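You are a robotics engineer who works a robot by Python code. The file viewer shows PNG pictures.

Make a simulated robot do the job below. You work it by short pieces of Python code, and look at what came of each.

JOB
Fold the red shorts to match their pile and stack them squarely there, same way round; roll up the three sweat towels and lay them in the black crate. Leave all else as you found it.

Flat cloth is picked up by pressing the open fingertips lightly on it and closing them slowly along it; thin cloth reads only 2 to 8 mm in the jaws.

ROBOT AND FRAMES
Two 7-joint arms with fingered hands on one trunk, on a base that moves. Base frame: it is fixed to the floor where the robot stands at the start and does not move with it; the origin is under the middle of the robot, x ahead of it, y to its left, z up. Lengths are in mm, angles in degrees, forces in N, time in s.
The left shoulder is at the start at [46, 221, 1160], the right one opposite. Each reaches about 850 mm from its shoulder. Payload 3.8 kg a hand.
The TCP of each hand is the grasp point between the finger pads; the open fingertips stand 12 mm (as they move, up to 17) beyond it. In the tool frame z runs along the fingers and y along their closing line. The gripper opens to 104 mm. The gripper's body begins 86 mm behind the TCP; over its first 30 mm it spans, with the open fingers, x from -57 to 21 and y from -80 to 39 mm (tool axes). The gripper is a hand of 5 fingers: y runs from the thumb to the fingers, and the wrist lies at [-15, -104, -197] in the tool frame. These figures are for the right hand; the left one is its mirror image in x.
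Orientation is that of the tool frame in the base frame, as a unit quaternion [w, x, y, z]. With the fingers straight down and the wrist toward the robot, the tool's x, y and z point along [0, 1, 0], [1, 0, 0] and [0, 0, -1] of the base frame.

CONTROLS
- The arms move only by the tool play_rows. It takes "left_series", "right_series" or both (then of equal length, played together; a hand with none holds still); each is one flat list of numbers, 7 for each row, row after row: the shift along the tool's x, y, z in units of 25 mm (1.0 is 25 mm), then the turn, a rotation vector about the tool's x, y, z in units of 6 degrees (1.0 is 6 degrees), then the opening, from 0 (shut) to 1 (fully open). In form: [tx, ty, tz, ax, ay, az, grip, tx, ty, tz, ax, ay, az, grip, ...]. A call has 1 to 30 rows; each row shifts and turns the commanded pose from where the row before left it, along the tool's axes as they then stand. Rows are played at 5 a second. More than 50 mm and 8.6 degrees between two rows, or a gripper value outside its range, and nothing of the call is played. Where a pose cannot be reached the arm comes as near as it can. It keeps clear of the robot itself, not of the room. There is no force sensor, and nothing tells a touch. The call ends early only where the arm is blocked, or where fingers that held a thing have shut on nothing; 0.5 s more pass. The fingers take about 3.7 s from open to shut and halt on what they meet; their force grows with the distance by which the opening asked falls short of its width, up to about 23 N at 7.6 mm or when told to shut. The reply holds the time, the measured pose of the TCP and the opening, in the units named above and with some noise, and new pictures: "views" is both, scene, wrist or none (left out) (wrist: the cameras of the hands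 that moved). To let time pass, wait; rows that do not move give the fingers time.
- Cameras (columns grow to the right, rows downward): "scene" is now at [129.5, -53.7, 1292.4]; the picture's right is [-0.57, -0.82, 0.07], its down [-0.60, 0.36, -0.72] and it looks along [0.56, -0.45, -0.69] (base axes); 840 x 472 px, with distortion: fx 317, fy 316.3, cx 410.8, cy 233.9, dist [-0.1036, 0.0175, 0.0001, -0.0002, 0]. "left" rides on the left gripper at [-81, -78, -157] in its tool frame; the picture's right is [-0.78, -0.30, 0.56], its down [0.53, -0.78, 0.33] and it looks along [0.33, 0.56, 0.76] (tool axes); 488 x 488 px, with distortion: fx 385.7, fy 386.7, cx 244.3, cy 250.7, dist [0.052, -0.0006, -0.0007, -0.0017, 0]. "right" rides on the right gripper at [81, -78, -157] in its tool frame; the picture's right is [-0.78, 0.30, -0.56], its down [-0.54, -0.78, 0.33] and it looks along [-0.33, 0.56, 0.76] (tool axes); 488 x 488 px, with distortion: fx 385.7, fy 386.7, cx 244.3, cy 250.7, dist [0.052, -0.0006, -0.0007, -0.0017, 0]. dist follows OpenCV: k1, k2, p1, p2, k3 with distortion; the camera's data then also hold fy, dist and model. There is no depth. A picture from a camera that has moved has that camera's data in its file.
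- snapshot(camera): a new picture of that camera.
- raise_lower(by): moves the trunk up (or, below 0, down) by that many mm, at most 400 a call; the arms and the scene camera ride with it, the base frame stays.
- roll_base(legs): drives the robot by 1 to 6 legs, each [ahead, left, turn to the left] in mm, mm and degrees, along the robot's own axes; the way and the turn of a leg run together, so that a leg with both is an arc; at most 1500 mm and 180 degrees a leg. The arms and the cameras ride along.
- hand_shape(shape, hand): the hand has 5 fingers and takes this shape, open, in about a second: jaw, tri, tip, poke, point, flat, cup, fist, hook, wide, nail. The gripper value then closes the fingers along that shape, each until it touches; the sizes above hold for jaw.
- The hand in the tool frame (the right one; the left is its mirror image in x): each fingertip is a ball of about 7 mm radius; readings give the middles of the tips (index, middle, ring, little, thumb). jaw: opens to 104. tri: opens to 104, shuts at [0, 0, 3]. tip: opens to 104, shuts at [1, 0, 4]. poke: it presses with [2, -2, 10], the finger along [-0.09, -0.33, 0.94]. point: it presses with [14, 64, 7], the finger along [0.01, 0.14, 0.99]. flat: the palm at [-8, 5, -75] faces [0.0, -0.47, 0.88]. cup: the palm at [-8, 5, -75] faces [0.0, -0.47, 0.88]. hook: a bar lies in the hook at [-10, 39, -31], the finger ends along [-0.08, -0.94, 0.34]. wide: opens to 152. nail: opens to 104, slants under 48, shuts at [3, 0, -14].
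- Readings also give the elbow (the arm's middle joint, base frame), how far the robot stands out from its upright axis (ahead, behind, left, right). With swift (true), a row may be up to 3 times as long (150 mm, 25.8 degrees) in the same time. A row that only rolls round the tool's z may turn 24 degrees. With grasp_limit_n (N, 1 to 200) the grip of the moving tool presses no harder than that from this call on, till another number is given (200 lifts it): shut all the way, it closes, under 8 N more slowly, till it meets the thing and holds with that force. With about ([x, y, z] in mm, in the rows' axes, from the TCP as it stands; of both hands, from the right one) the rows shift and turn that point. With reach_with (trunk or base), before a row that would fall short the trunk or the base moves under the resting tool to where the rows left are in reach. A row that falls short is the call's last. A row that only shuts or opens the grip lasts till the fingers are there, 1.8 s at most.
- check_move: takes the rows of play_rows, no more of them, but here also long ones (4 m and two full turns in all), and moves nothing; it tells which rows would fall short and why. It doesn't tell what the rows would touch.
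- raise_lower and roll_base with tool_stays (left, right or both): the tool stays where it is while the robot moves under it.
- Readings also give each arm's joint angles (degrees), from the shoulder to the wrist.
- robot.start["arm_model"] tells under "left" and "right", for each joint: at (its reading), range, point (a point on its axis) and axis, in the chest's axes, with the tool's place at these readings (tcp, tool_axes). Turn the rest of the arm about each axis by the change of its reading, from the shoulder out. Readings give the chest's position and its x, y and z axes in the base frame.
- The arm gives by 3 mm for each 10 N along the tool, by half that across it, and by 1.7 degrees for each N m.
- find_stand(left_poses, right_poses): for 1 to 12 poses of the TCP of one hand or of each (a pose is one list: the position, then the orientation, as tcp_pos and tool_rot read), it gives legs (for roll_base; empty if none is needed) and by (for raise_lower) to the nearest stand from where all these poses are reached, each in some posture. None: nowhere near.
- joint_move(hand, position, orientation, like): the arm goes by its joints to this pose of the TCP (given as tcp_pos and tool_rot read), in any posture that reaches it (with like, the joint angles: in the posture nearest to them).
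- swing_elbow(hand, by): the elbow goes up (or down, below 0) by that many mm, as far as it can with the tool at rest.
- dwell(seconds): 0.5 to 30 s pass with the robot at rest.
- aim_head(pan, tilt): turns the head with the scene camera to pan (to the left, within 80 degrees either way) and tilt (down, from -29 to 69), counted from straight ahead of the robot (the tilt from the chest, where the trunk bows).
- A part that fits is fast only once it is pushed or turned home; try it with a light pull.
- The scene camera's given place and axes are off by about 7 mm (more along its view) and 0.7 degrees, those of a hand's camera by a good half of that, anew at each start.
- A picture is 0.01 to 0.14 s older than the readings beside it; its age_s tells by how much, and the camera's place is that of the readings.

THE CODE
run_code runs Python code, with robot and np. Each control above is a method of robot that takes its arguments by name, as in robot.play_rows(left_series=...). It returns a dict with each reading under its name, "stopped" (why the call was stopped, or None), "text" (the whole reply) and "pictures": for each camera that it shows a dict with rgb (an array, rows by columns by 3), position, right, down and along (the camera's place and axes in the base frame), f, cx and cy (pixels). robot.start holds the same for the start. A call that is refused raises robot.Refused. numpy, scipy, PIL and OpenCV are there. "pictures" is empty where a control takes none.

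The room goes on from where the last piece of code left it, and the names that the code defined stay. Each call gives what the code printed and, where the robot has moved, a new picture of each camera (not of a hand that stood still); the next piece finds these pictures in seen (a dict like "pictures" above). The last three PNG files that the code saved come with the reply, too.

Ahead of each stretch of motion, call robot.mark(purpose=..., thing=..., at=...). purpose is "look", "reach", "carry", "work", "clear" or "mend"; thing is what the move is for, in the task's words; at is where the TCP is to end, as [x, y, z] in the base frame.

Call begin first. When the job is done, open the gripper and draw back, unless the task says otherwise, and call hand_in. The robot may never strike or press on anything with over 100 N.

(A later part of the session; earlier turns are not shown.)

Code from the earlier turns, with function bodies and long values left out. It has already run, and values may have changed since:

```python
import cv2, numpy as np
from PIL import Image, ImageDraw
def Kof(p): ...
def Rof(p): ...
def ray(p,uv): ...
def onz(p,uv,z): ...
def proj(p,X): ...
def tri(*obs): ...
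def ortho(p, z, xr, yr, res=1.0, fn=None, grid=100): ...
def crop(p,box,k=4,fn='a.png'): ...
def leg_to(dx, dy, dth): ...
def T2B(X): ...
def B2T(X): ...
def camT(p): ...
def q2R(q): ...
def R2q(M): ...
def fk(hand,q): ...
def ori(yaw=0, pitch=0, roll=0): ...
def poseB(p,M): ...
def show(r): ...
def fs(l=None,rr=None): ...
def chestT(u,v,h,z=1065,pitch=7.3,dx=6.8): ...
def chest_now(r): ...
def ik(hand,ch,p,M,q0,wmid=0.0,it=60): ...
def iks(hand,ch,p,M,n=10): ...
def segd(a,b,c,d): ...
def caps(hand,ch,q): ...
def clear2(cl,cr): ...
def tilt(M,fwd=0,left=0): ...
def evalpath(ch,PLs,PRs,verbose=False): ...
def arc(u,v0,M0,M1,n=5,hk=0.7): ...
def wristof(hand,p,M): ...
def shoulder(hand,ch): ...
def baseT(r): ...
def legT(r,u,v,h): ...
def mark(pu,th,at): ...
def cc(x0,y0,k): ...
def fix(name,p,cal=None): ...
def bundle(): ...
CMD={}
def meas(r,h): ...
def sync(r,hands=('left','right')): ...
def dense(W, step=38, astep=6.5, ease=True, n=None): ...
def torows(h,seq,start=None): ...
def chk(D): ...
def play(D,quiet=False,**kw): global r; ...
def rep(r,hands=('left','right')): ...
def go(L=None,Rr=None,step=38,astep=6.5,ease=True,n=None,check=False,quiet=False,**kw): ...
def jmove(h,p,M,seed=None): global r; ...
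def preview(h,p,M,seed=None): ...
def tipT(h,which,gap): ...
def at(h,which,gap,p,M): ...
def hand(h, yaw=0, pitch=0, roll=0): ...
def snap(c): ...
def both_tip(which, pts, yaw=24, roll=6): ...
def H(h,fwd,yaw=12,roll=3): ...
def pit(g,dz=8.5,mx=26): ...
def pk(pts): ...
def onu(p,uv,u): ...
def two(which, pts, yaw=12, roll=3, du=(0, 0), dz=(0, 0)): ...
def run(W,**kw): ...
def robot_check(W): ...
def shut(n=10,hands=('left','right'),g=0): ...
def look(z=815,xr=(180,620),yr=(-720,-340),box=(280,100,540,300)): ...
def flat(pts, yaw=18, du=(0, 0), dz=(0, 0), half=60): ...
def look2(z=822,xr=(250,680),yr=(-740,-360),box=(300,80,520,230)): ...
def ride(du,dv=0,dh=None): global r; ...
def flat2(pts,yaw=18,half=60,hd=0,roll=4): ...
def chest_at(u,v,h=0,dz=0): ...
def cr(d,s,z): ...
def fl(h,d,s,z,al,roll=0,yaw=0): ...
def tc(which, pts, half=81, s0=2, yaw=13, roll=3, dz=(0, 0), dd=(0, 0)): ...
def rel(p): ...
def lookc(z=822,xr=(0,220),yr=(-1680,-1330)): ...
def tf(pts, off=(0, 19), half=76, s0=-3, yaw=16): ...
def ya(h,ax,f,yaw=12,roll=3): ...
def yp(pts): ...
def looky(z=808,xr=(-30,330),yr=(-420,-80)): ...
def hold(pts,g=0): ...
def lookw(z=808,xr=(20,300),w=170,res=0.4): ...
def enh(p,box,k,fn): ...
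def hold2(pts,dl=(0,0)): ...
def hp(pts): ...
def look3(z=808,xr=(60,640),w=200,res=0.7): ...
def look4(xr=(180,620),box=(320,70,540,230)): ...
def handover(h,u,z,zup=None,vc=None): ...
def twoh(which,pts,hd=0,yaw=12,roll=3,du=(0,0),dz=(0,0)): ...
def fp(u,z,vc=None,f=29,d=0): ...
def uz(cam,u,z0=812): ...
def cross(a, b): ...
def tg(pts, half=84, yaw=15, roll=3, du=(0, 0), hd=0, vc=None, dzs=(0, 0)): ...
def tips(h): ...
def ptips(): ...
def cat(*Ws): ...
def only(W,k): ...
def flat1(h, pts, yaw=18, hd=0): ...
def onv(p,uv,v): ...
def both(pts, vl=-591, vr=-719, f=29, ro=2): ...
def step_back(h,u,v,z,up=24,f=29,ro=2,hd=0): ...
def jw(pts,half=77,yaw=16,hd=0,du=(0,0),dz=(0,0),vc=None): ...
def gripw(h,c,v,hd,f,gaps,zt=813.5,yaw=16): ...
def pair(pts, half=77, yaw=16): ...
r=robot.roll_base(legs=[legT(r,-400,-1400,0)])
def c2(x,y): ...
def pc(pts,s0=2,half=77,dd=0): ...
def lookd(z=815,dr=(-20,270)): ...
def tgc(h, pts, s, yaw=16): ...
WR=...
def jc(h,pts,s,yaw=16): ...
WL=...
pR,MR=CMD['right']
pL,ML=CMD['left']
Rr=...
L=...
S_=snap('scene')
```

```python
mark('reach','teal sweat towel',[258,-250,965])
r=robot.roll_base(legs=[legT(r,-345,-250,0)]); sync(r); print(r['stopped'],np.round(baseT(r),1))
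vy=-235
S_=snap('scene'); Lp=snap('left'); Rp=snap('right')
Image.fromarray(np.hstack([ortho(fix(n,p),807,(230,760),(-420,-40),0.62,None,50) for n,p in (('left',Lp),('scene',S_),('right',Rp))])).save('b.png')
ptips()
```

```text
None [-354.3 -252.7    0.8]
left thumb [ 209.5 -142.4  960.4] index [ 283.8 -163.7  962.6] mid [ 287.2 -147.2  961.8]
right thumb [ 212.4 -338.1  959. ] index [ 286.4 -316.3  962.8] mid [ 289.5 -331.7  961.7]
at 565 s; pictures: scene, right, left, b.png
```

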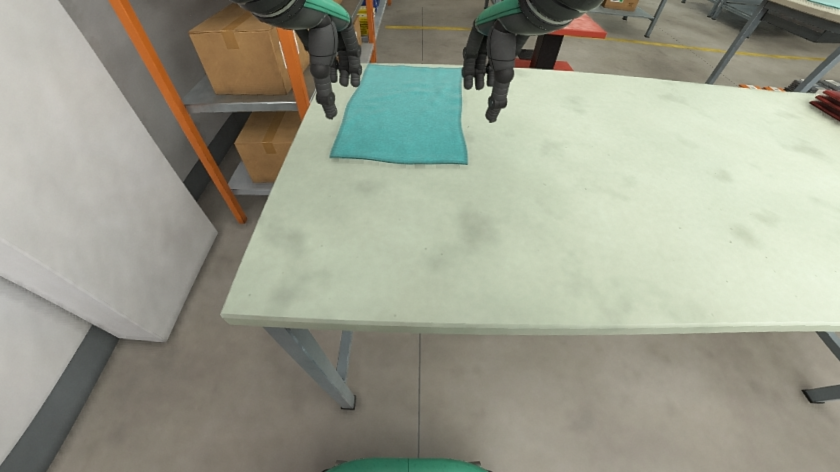

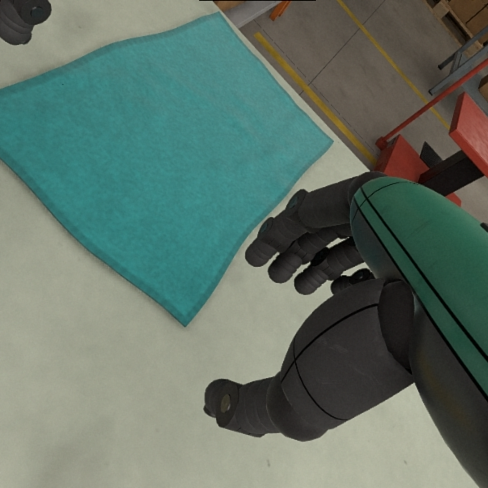

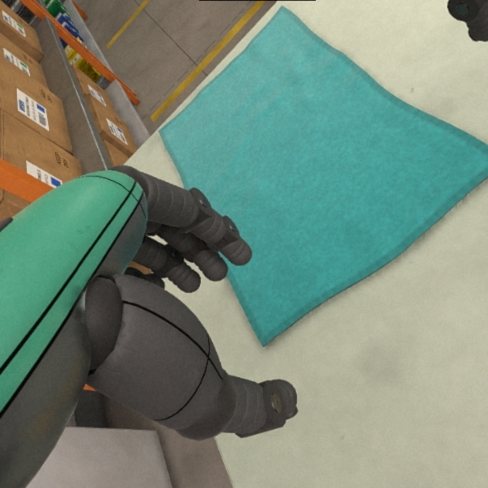

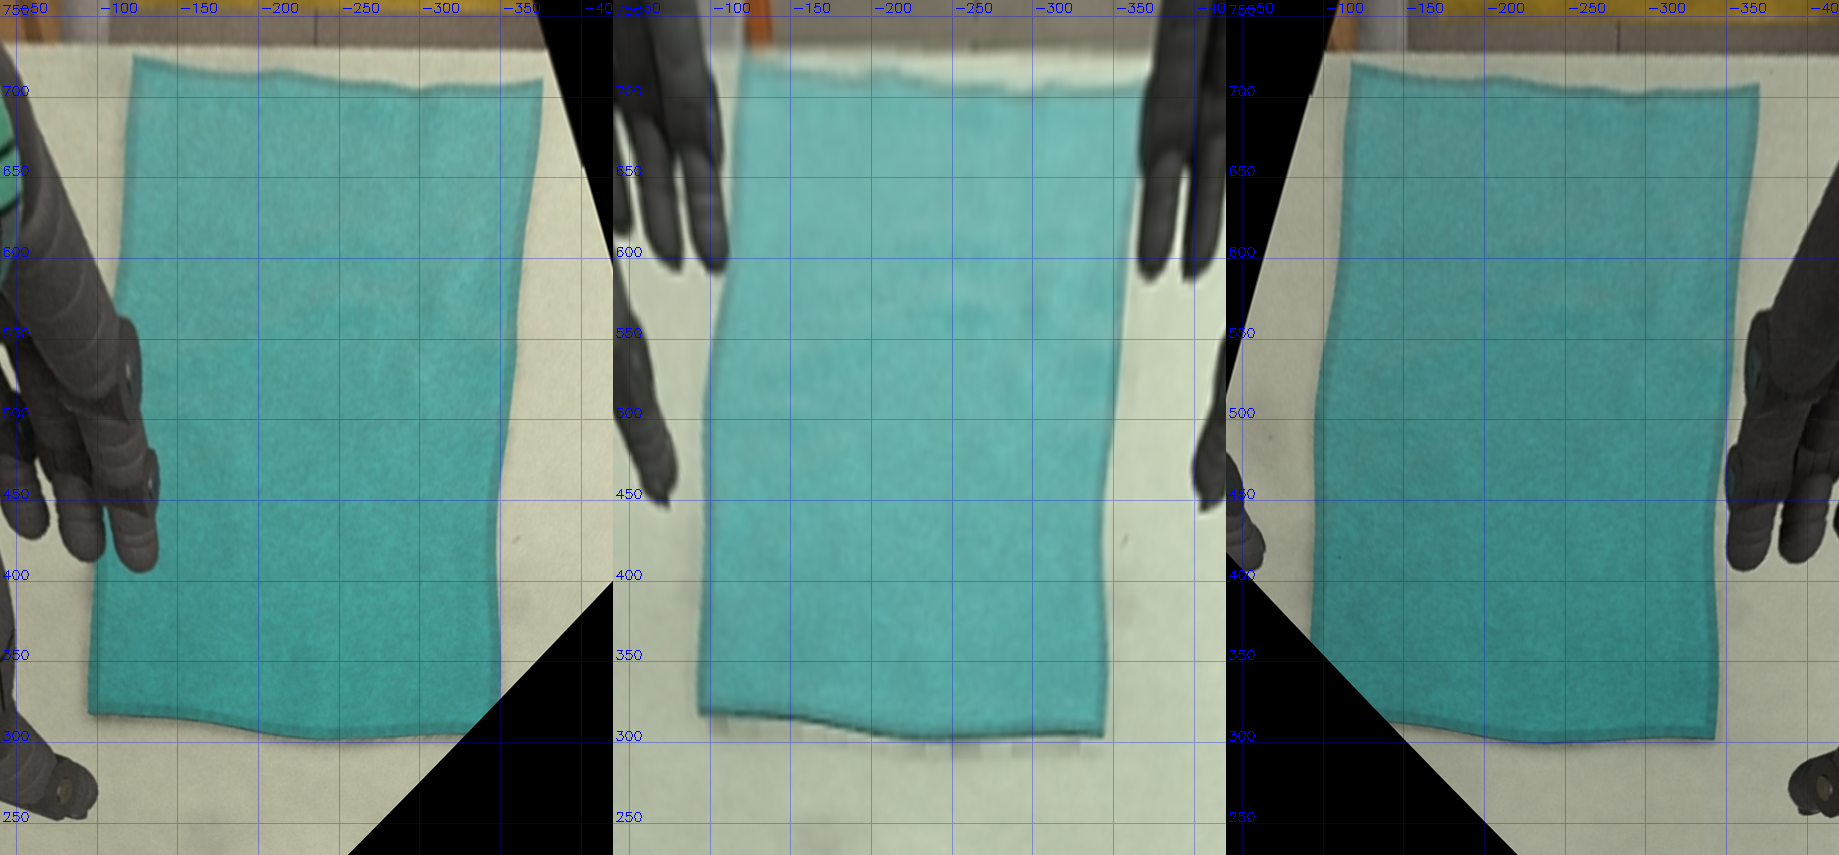

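```python
mark('reach','teal sweat towel',[343,-222,815])
W=twoh('thumb',[(285,-226,94,900,3,62),(315,-220,93,835,3,56)],hd=-4.2,dz=(-0.7,0))
ok=run(W); ptips()
Lp=snap('left'); Rp=snap('right')
Image.fromarray(np.hstack([Lp['rgb'],Rp['rgb']])).resize((1952,976),Image.LANCZOS).save('a.png')
Image.fromarray(np.hstack([ortho(fix(n,p),807,(270,420),(-380,-60),0.36,None,50) for n,p in (('left',Lp),('right',Rp))])).save('b.png')
```

```text
left [ 355.1 -136.6  839.3] dev [-0.1  0.2  0.1] ang 0.2 gap 55.8 q [122, 30, -118, 76, 88, -38, 36] elb [ -14.   97. 1107.] tips [[-6.0, 34.5, 3.7], [11.3, 35.0, 3.7], [-0.4, -35.0, 2.8]]
right [ 342.1 -307.6  840.2] dev [-0.6  0.5  0.3] ang 0.2 gap 55.8 q [116, 27, -108, 80, 70, -51, 58] elb [   3. -576. 1089.] tips [[6.0, 34.9, 3.8], [-11.6, 35.1, 5.0], [0.0, -36.9, 3.9]]
t 567.1 chest z 1056.2
left thumb [ 321.6 -127.4  834.6] index [ 386.7 -152.2  837.7] mid [ 392.  -135.7  837.1]
right thumb [ 305.8 -312.3  834.5] index [ 376.  -296.8  838.4] mid [ 378.7 -314.2  836.5]
at 567 s; pictures: scene, right, left, a.png, b.png
```

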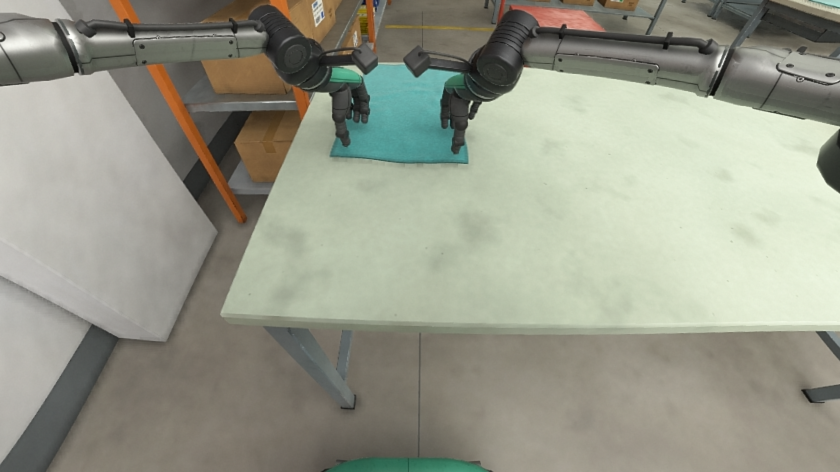

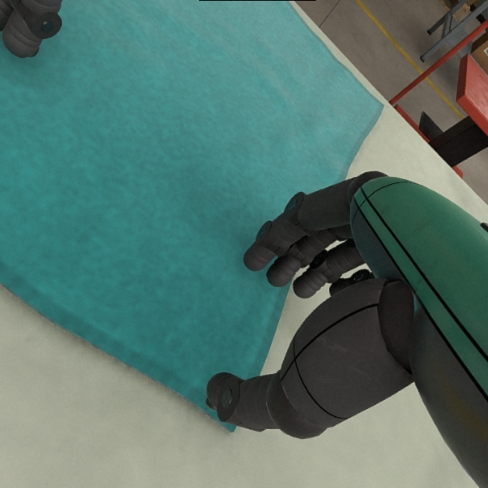

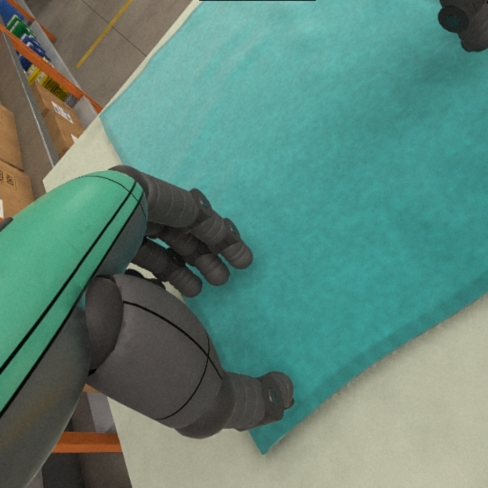

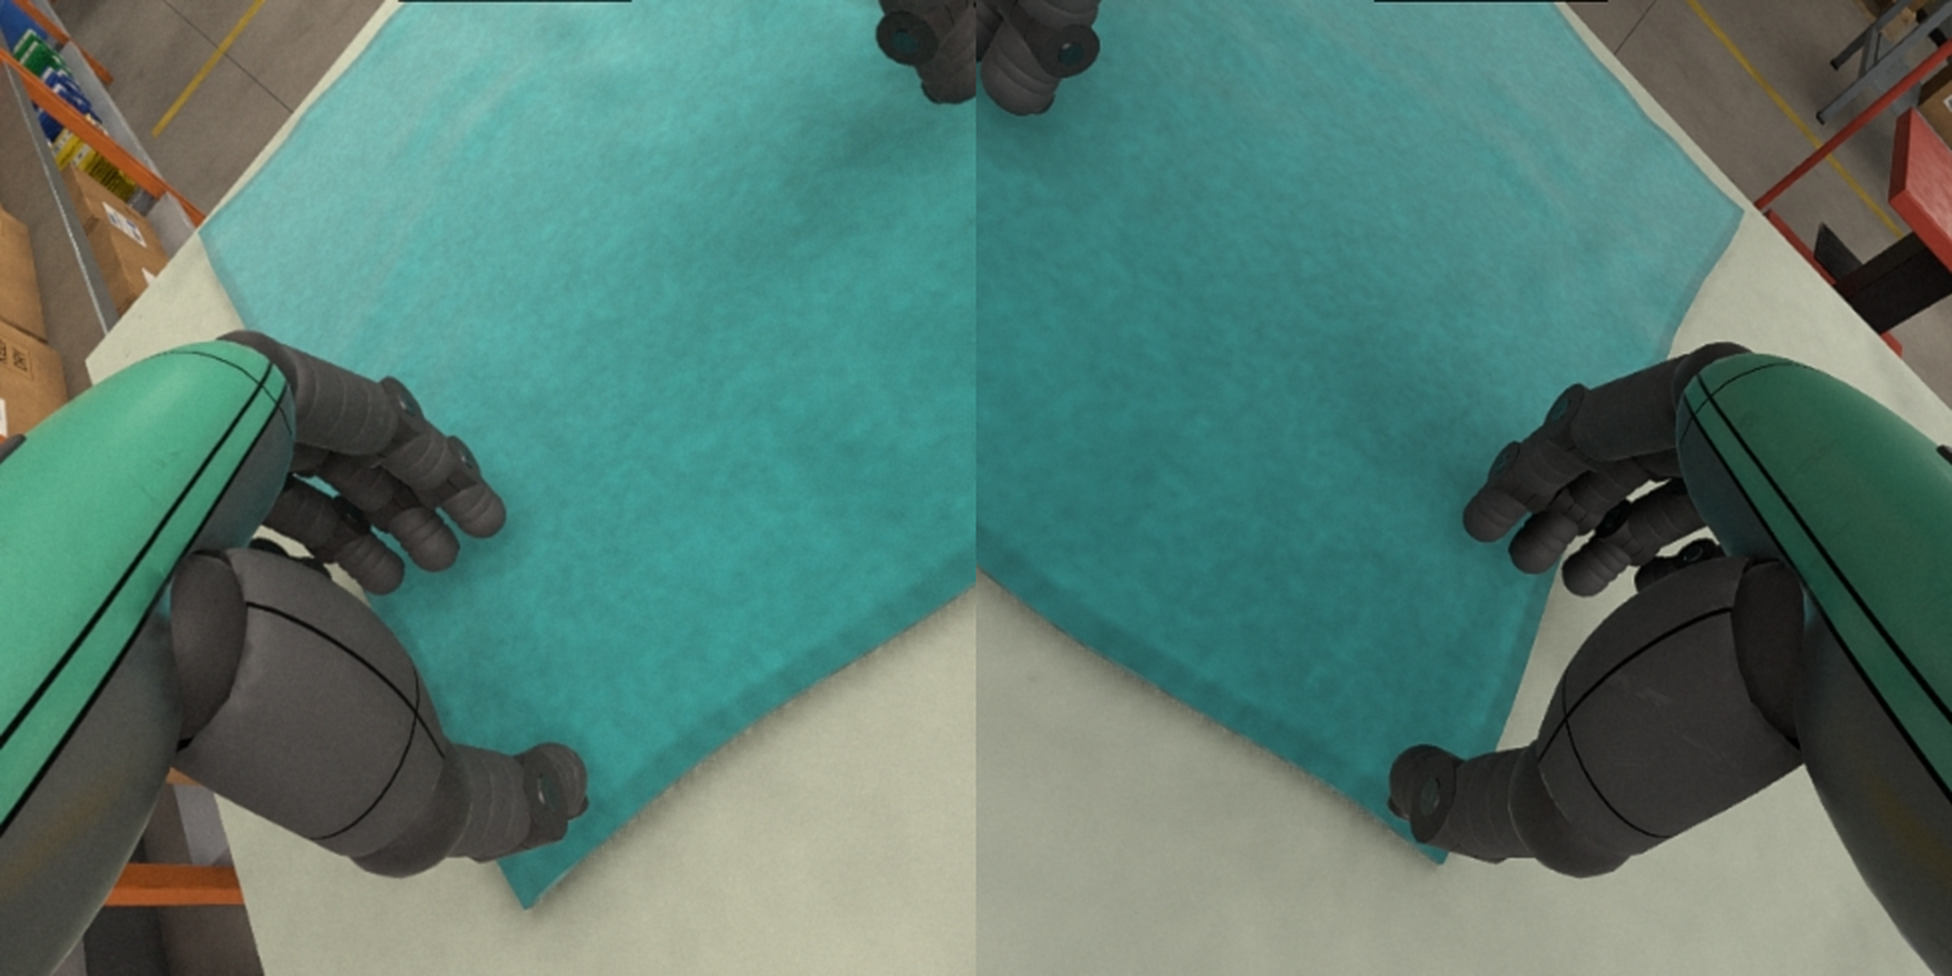

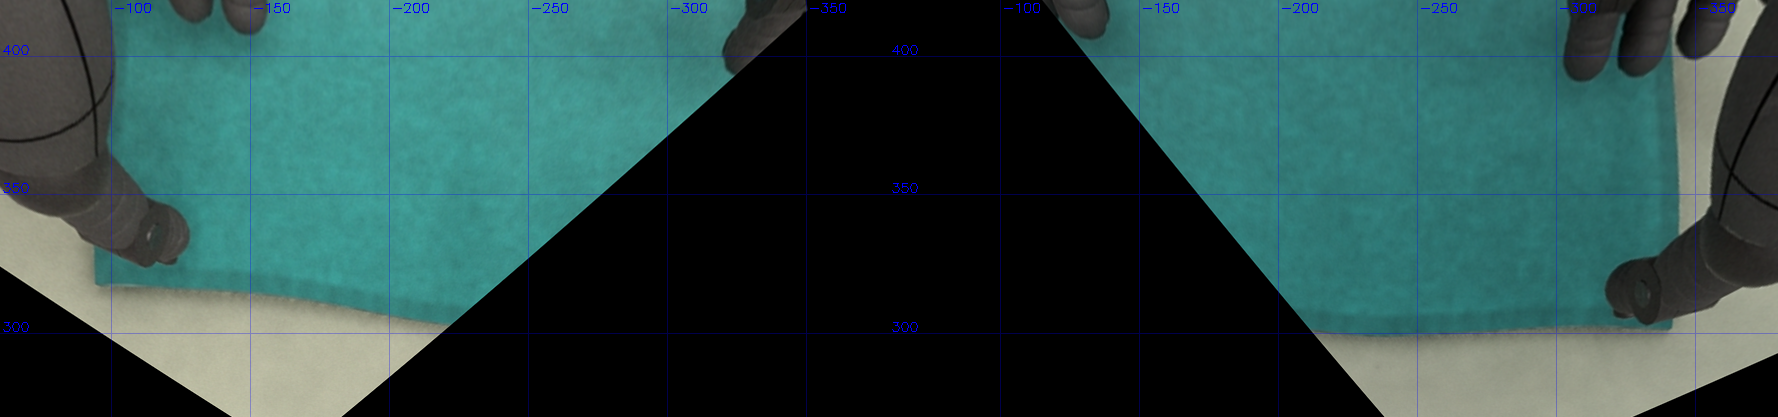

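```python
mark('reach','teal sweat towel',[343,-221,814])
ok=run(twoh('thumb',[(315,-219,93,818,2.2,42),(315,-219,93,811.5,2.2,42)],hd=-4.2,dz=(-0.7,0)))
if ok:
    ptips(); shut(9); ptips()
Lp=snap('left'); Rp=snap('right')
Image.fromarray(np.hstack([Lp['rgb'],Rp['rgb']])).resize((1952,976),Image.LANCZOS).save('a.png')
Image.fromarray(np.hstack([ortho(fix(n,p),807,(270,420),(-380,-60),0.36,None,50) for n,p in (('left',Lp),('right',Rp))])).save('b.png')
```

```text
left [ 347.8 -133.6  817.7] dev [-0.8  0.3  2.8] ang 0.2 gap 41.8 q [119, 30, -119, 76, 87, -37, 37] elb [ -14.  100. 1099.] tips [[-5.8, 27.3, 3.6], [11.2, 28.7, 4.1], [0.2, -28.0, 3.3]]
right [ 335.3 -307.4  819.2] dev [-0.6  0.7  3.6] ang 0.2 gap 41.4 q [115, 27, -110, 80, 69, -49, 60] elb [   4. -576. 1083.] tips [[6.1, 27.4, 4.0], [-11.3, 29.5, 3.7], [-0.7, -26.2, 2.4]]
t 568.6 chest z 1058.2
left thumb [ 321.1 -125.8  813.3] index [ 372.5 -146.9  815.4] mid [ 378.6 -131.   814.2]
right thumb [ 309.5 -311.4  815.8] index [ 361.7 -297.5  816.5] mid [ 366.1 -314.4  816.1]
left [ 347.7 -133.4  817.4] dev [-0.9  0.5  2.5] ang 0.2 gap 5.4 q [119, 30, -119, 76, 87, -37, 37] elb [ -14.  100. 1099.] tips [[-5.0, 10.9, 4.4], [9.9, 6.5, 1.3], [-1.8, -4.1, -0.1]]
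right [ 335.1 -307.1  818. ] dev [-0.7  1.   2.4] ang 0.2 gap 9.4 q [115, 27, -110, 80, 69, -49, 60] elb [   3. -576. 1083.] tips [[6.3, 11.5, 3.8], [-11.3, 8.8, 2.0], [1.1, -2.1, -1.5]]
t 571.2 chest z 1058.0
left thumb [ 343.2 -134.   817.4] index [ 356.9 -141.5  813.7] mid [ 356.7 -125.8  815.9]
right thumb [ 332.8 -306.3  819.5] index [ 345.7 -299.1  814.9] mid [ 345.4 -317.   815.8]
at 571 s; pictures: scene, right, left, a.png, b.png
```

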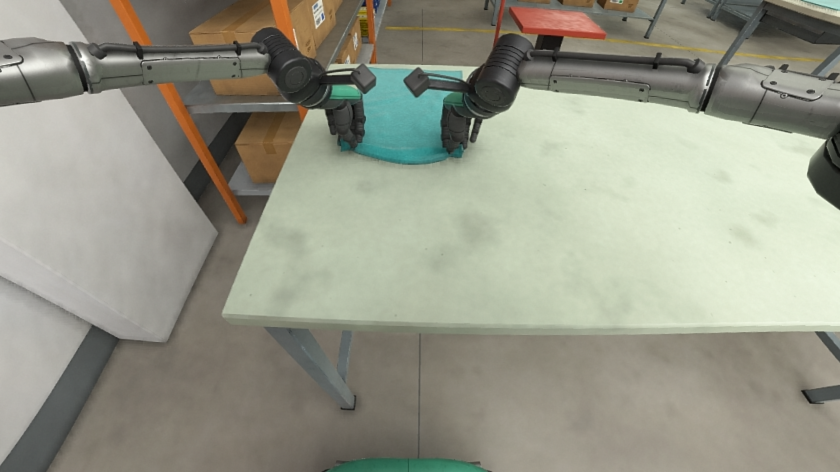

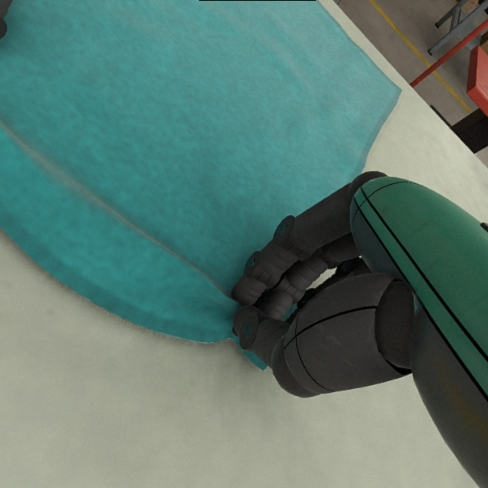

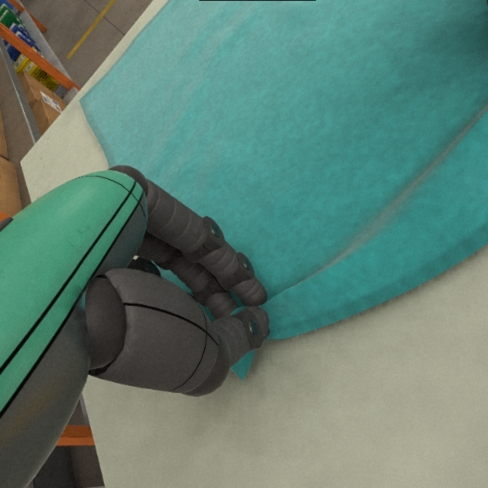

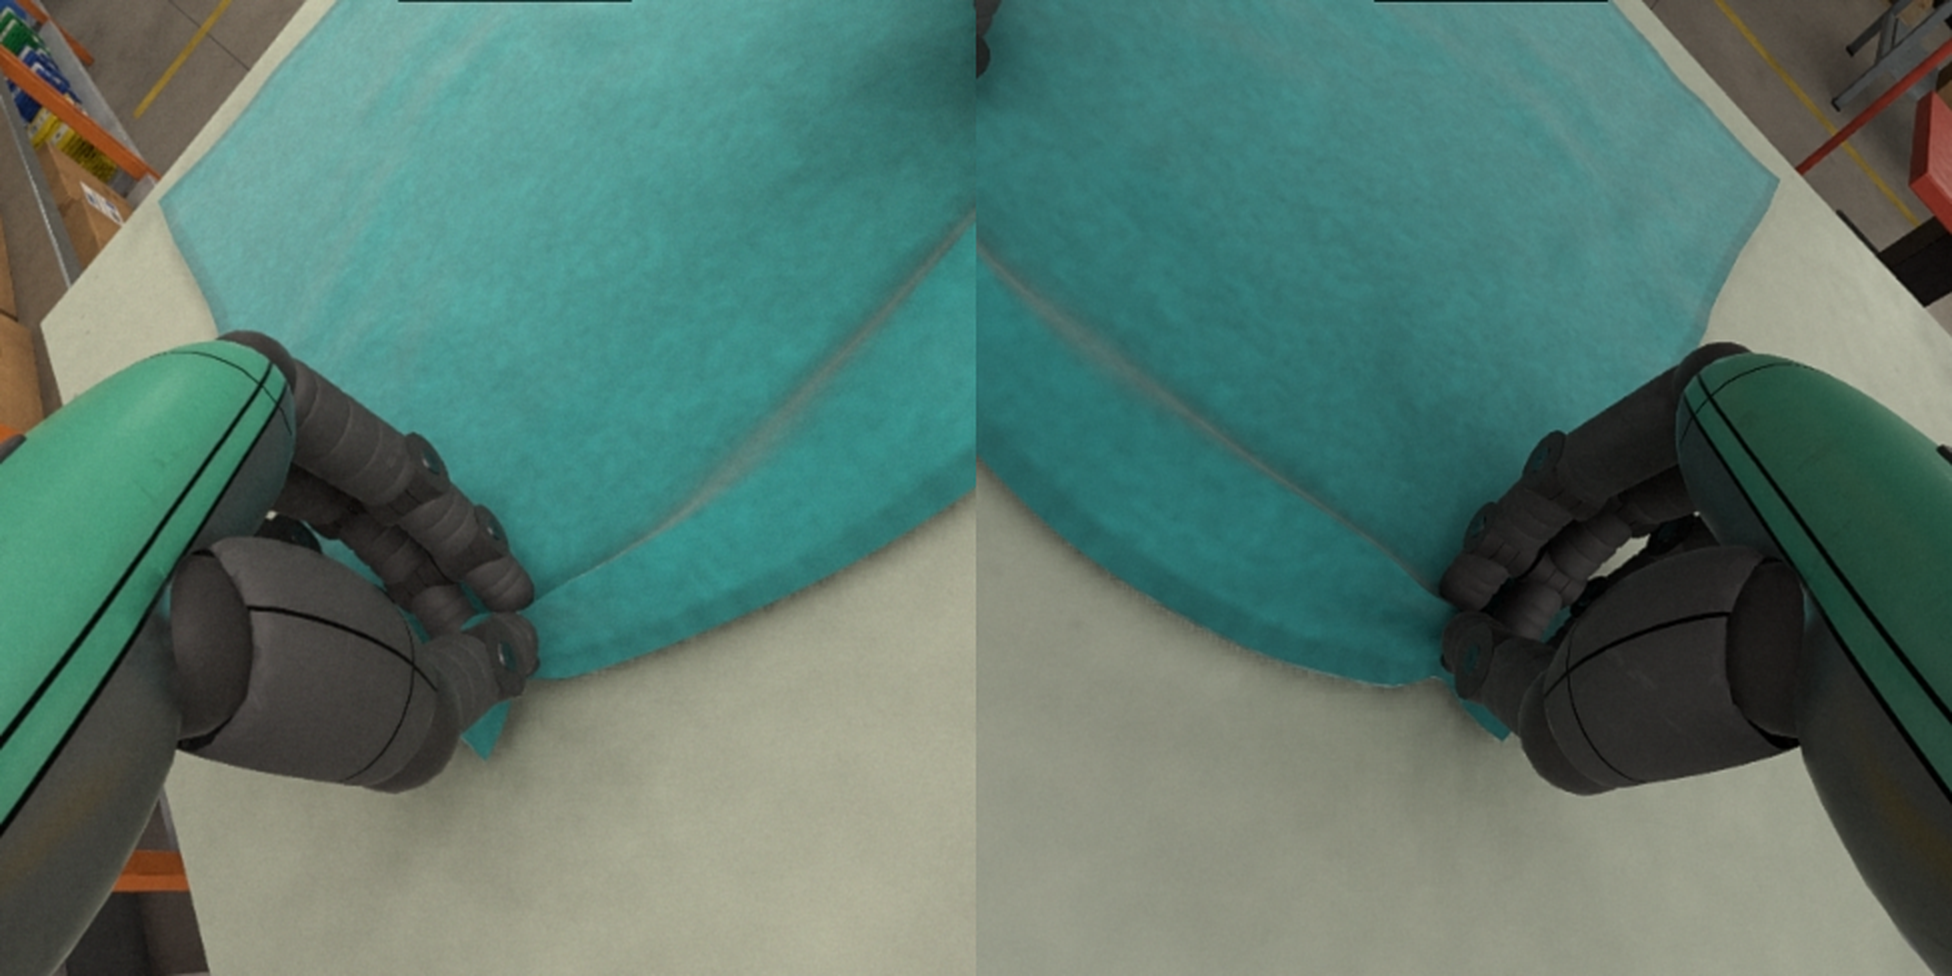

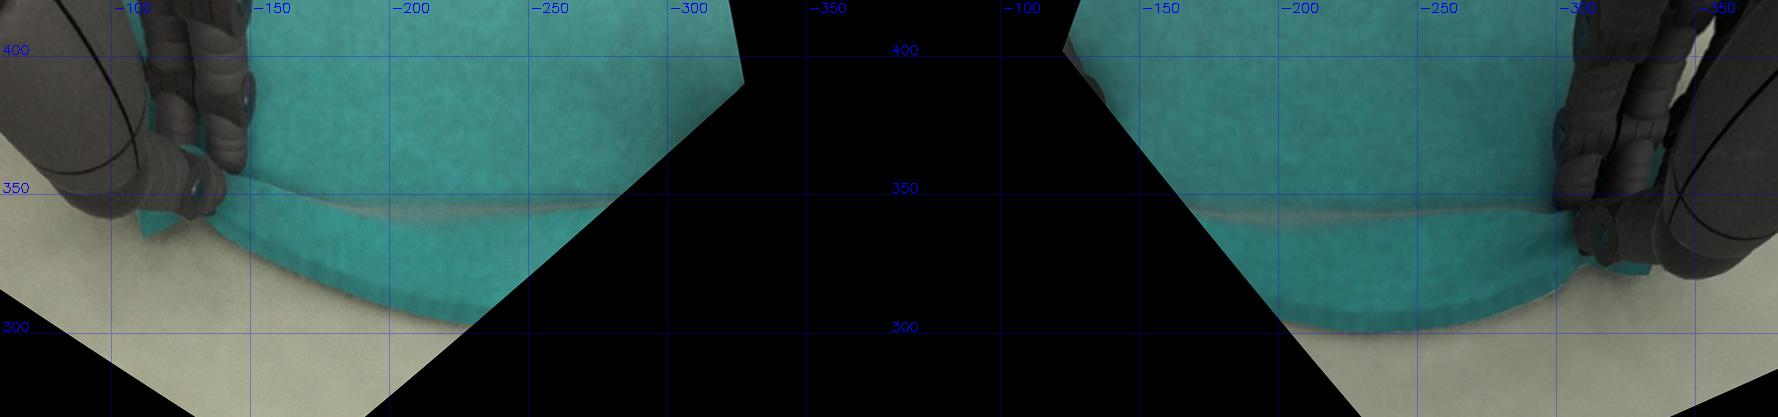

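```python
vy=-240
mark('carry','teal sweat towel',[100,vy,868])
W=hold([(338,-220.5,836,-4.2,2,87.5),(315,-224,864,-3.5,3,88),(240,-236,870,-1.2,4,88),(170,-240,870,-0.4,3,88),(100,-240,868,-0.4,0,88)])
ok=run(W,step=30); ptips()
look4((50,520),(290,90,540,290))
```

```text
left [ 100.1 -151.7  868.5] dev [-0.5  0.3  0.5] ang 0.1 gap 2.9 q [144, 52, -125, 136, 66, -57, 80] elb [-110.  191. 1157.] tips [[-1.5, 10.9, 3.8], [12.6, 6.6, 1.7], [-0.6, -4.0, 0.6]]
right [  99.2 -327.1  868.7] dev [-0.2  0.9  0.7] ang 0.2 gap 3.6 q [129, 54, -110, 137, 63, -67, 80] elb [ -83. -687. 1117.] tips [[7.7, 11.2, 4.2], [-12.5, 9.1, 2.7], [0.5, -0.9, 0.2]]
t 574.0 chest z 1057.4
left thumb [  96.  -151.4  867.9] index [ 110.4 -155.6  864.8] mid [ 109.2 -140.9  866.1]
right thumb [  98.2 -326.8  868.5] index [ 108.6 -317.1  865. ] mid [ 110.6 -337.4  865.4]
at 574 s; pictures: scene, right, left, c.png, a.png, b.png
```

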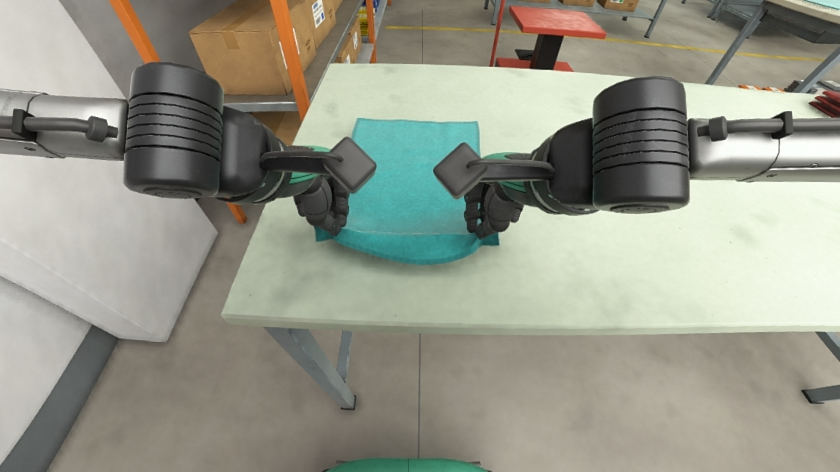

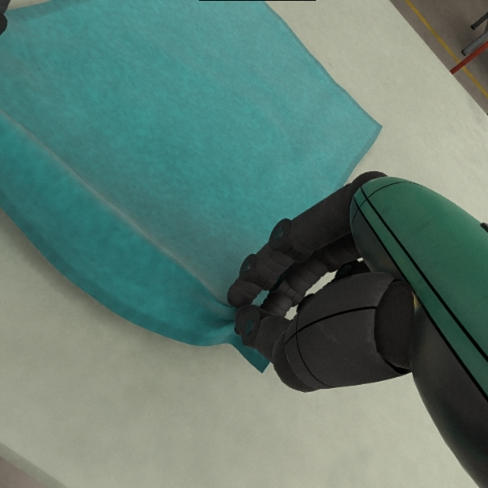

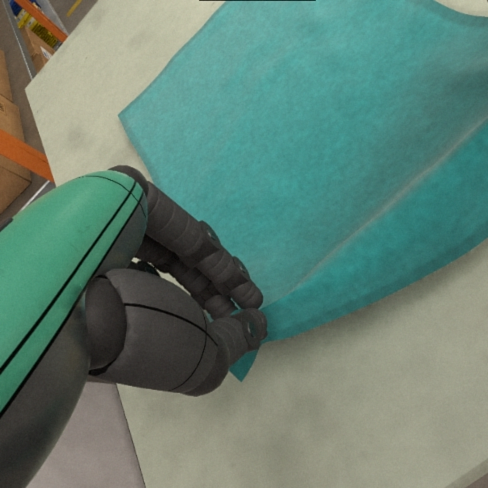

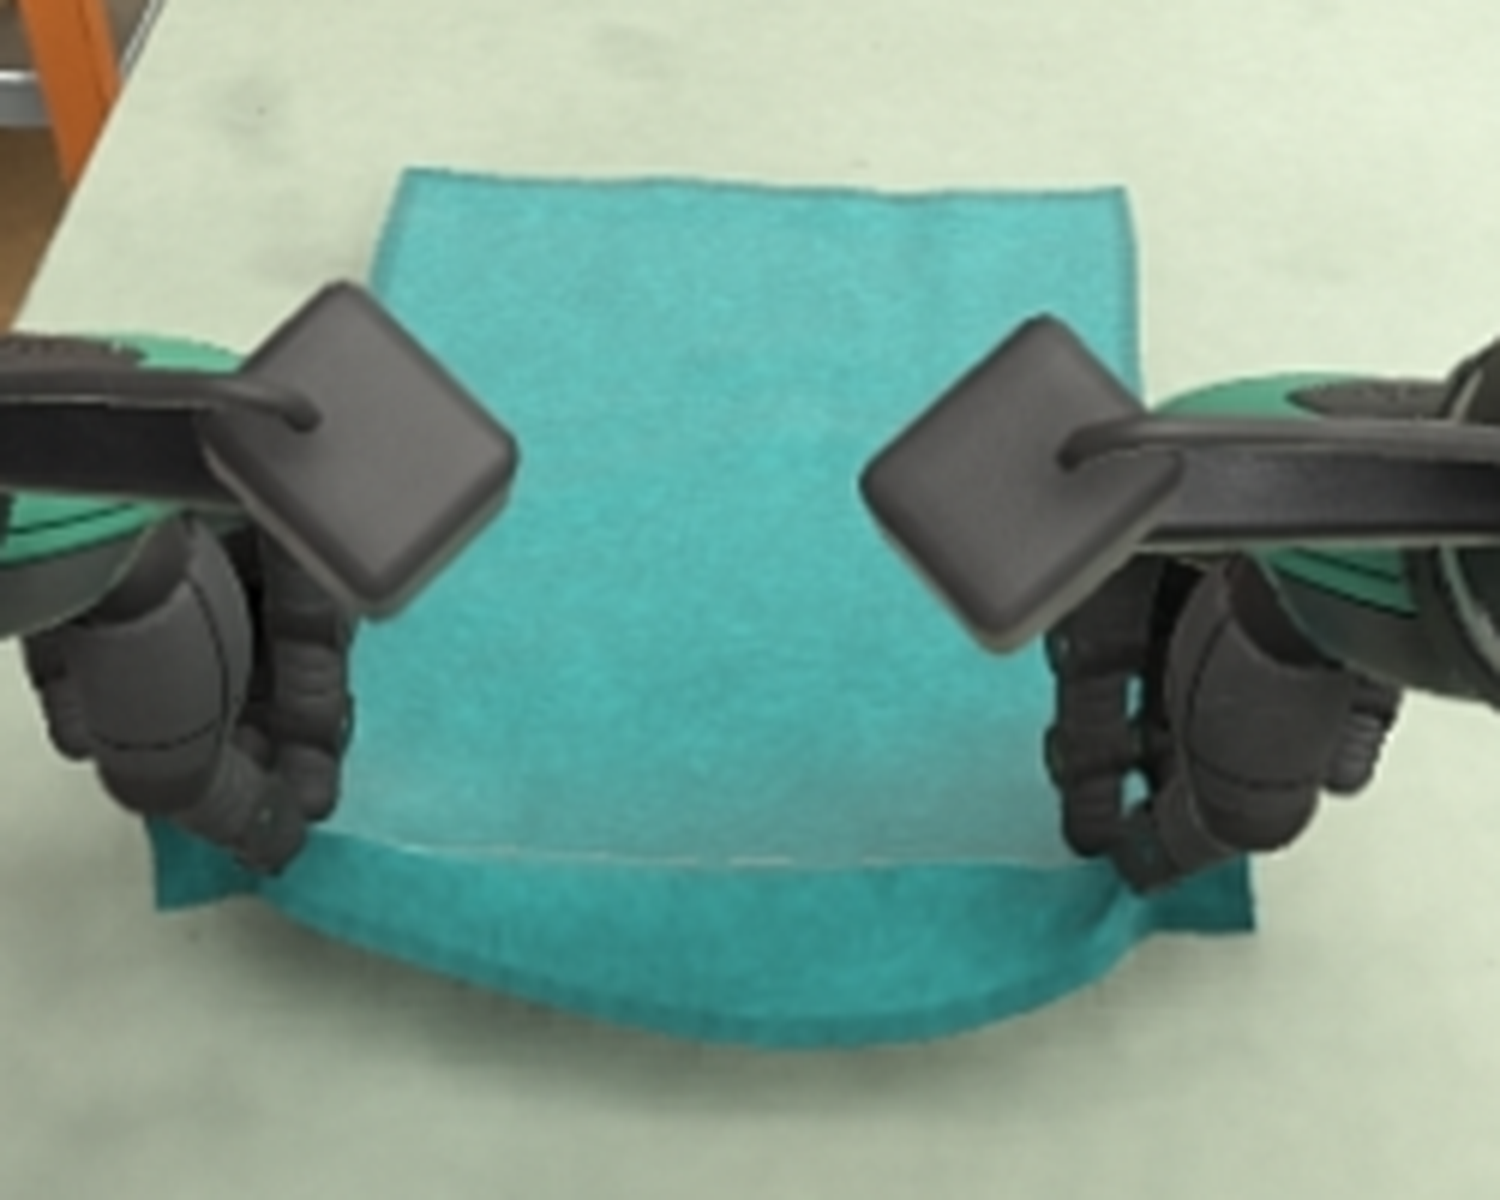

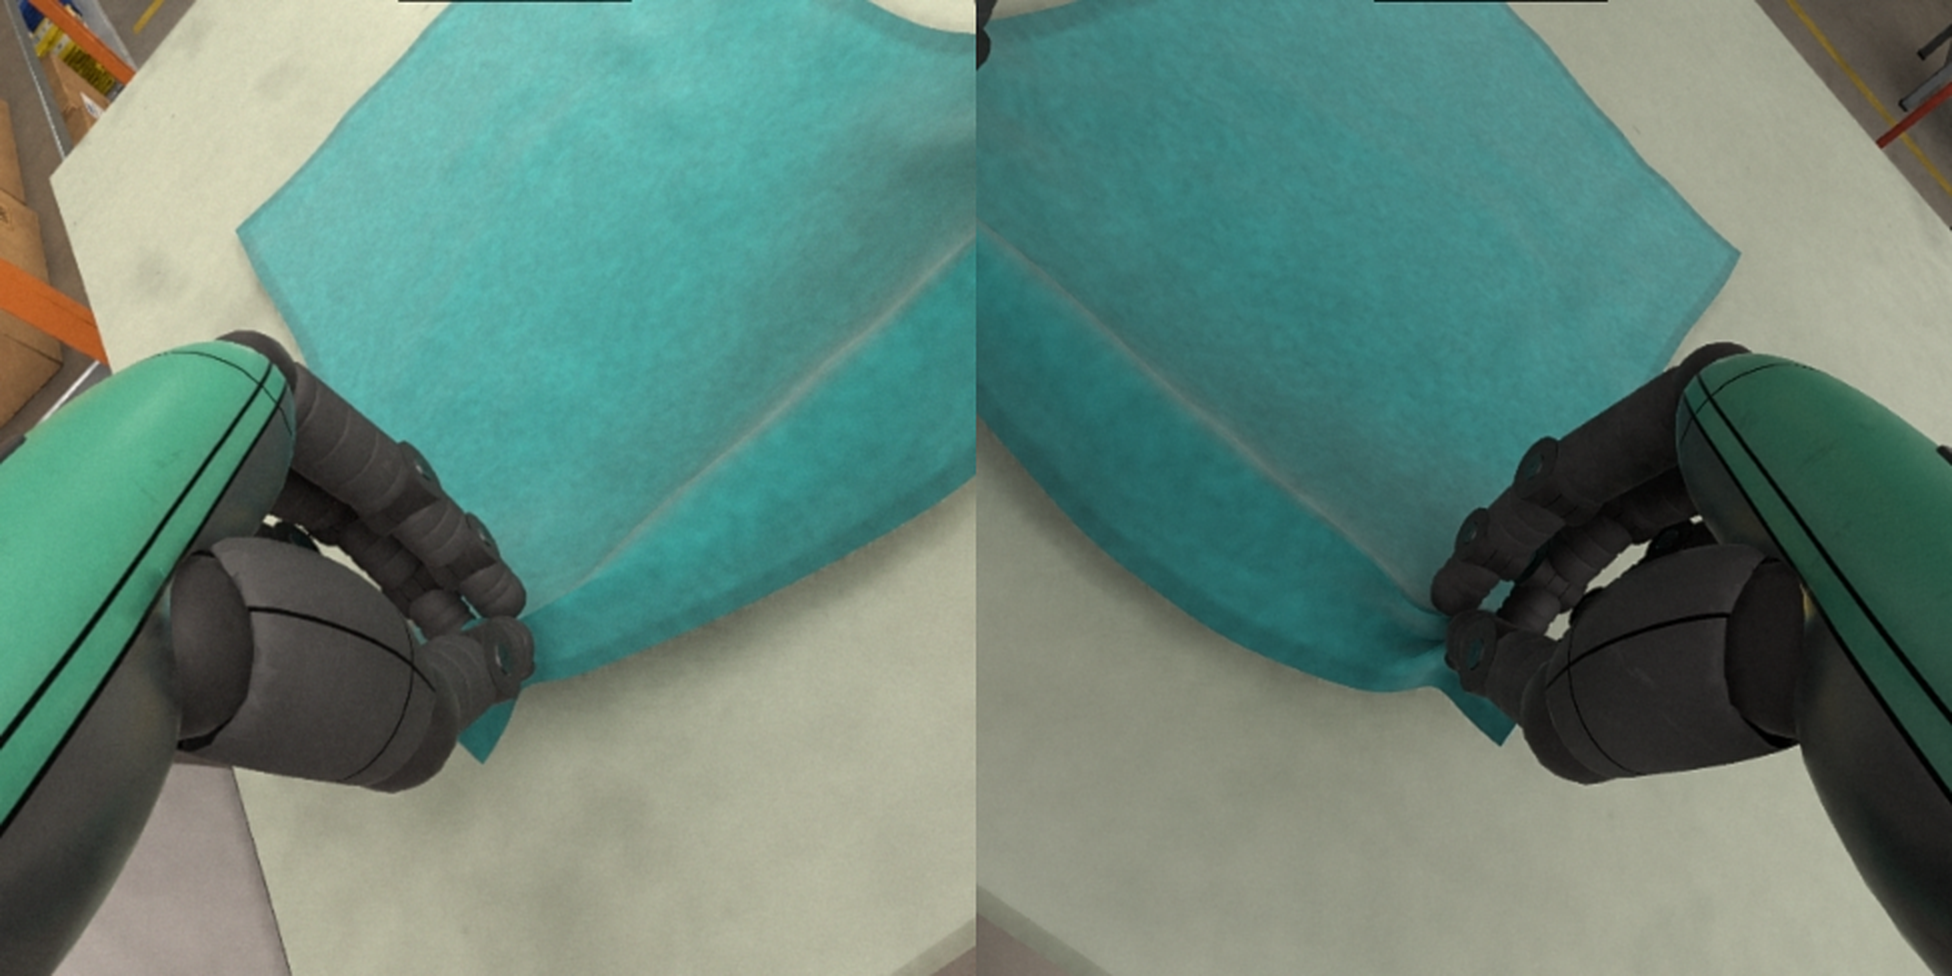

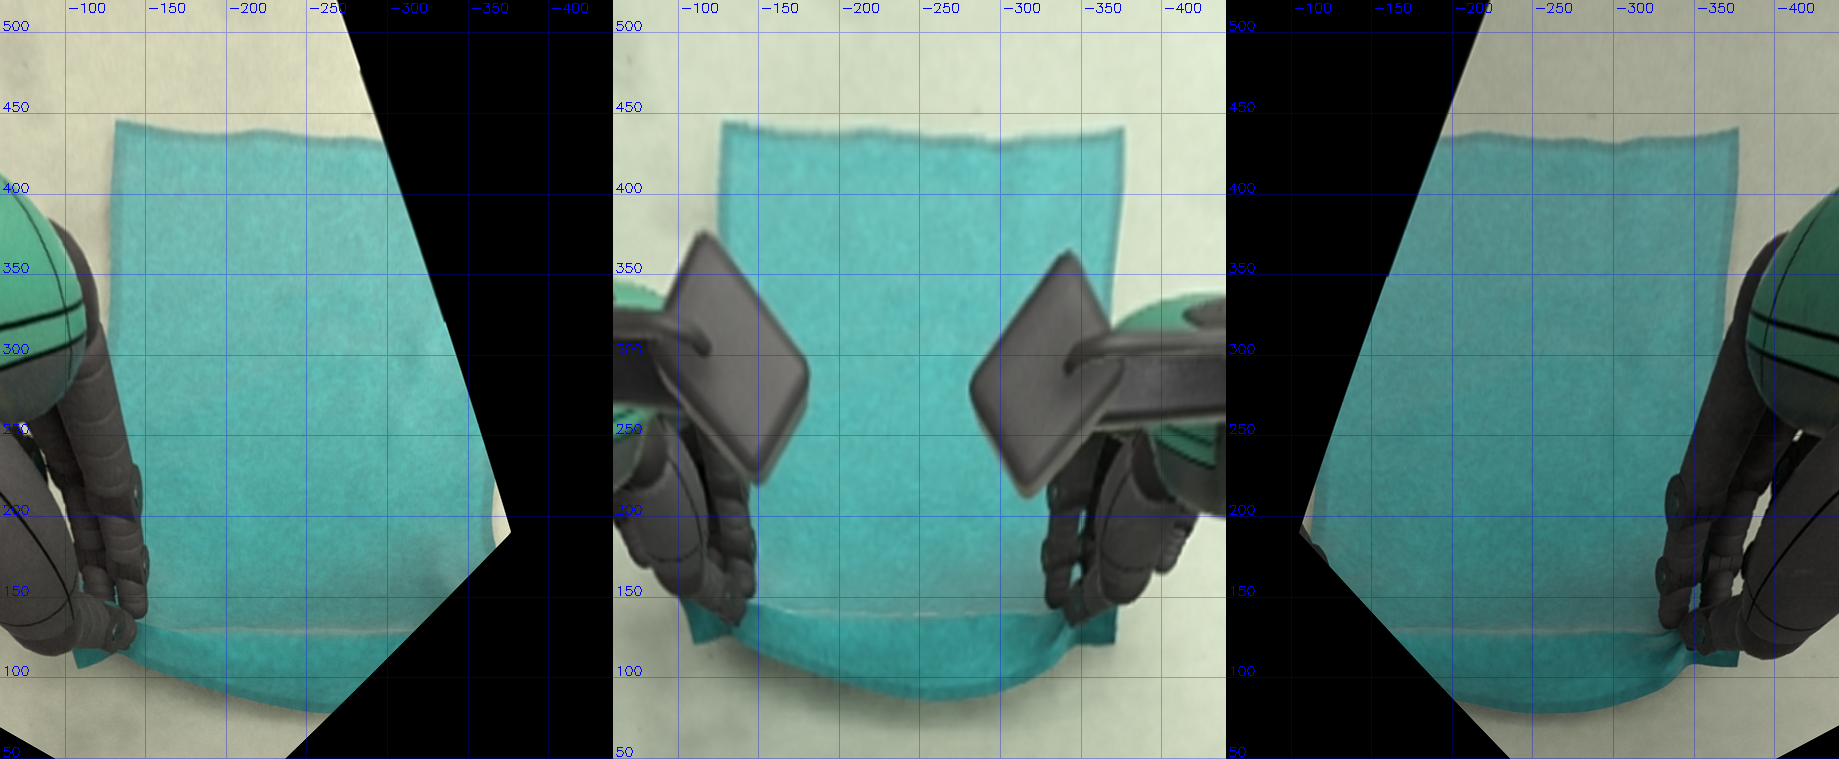

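```python
vy=-242; HD=-1.3
mark('work','teal sweat towel',[157,vy,826])
W=hold([(107,-240.3,858,-0.8,-10,88),(124,-241,850,HD,-20,88),(147,-241.7,837,HD,-26,88),(157,-242,826,HD,-26,88)])
ok=run(W,step=20,astep=5); ptips()
look4((50,480),(290,90,540,290))
```

```text
left [ 158.6 -154.   825.7] dev [-0.4  0.  -0.3] ang 0.3 gap 2.9 q [130, 38, -120, 102, 103, -59, 46] elb [ -46.  136. 1134.] tips [[-1.5, 10.9, 3.8], [10.9, 5.9, 2.5], [-0.6, -4.0, 0.6]]
right [ 155.4 -329.1  825.7] dev [ 0.4  0.9 -0.3] ang 0.3 gap 3.6 q [120, 42, -108, 104, 94, -67, 54] elb [ -34. -641. 1099.] tips [[8.1, 9.9, 3.8], [-12.5, 9.1, 2.7], [0.5, -0.9, 0.2]]
t 576.1 chest z 1057.1
left thumb [ 154.7 -153.7  826.9] index [ 166.2 -158.1  817.9] mid [ 164.7 -144.9  819.4]
right thumb [ 154.4 -328.8  826. ] index [ 161.3 -319.1  819.2] mid [ 164.1 -339.5  817.7]
at 576 s; pictures: scene, right, left, c.png, a.png, b.png
```

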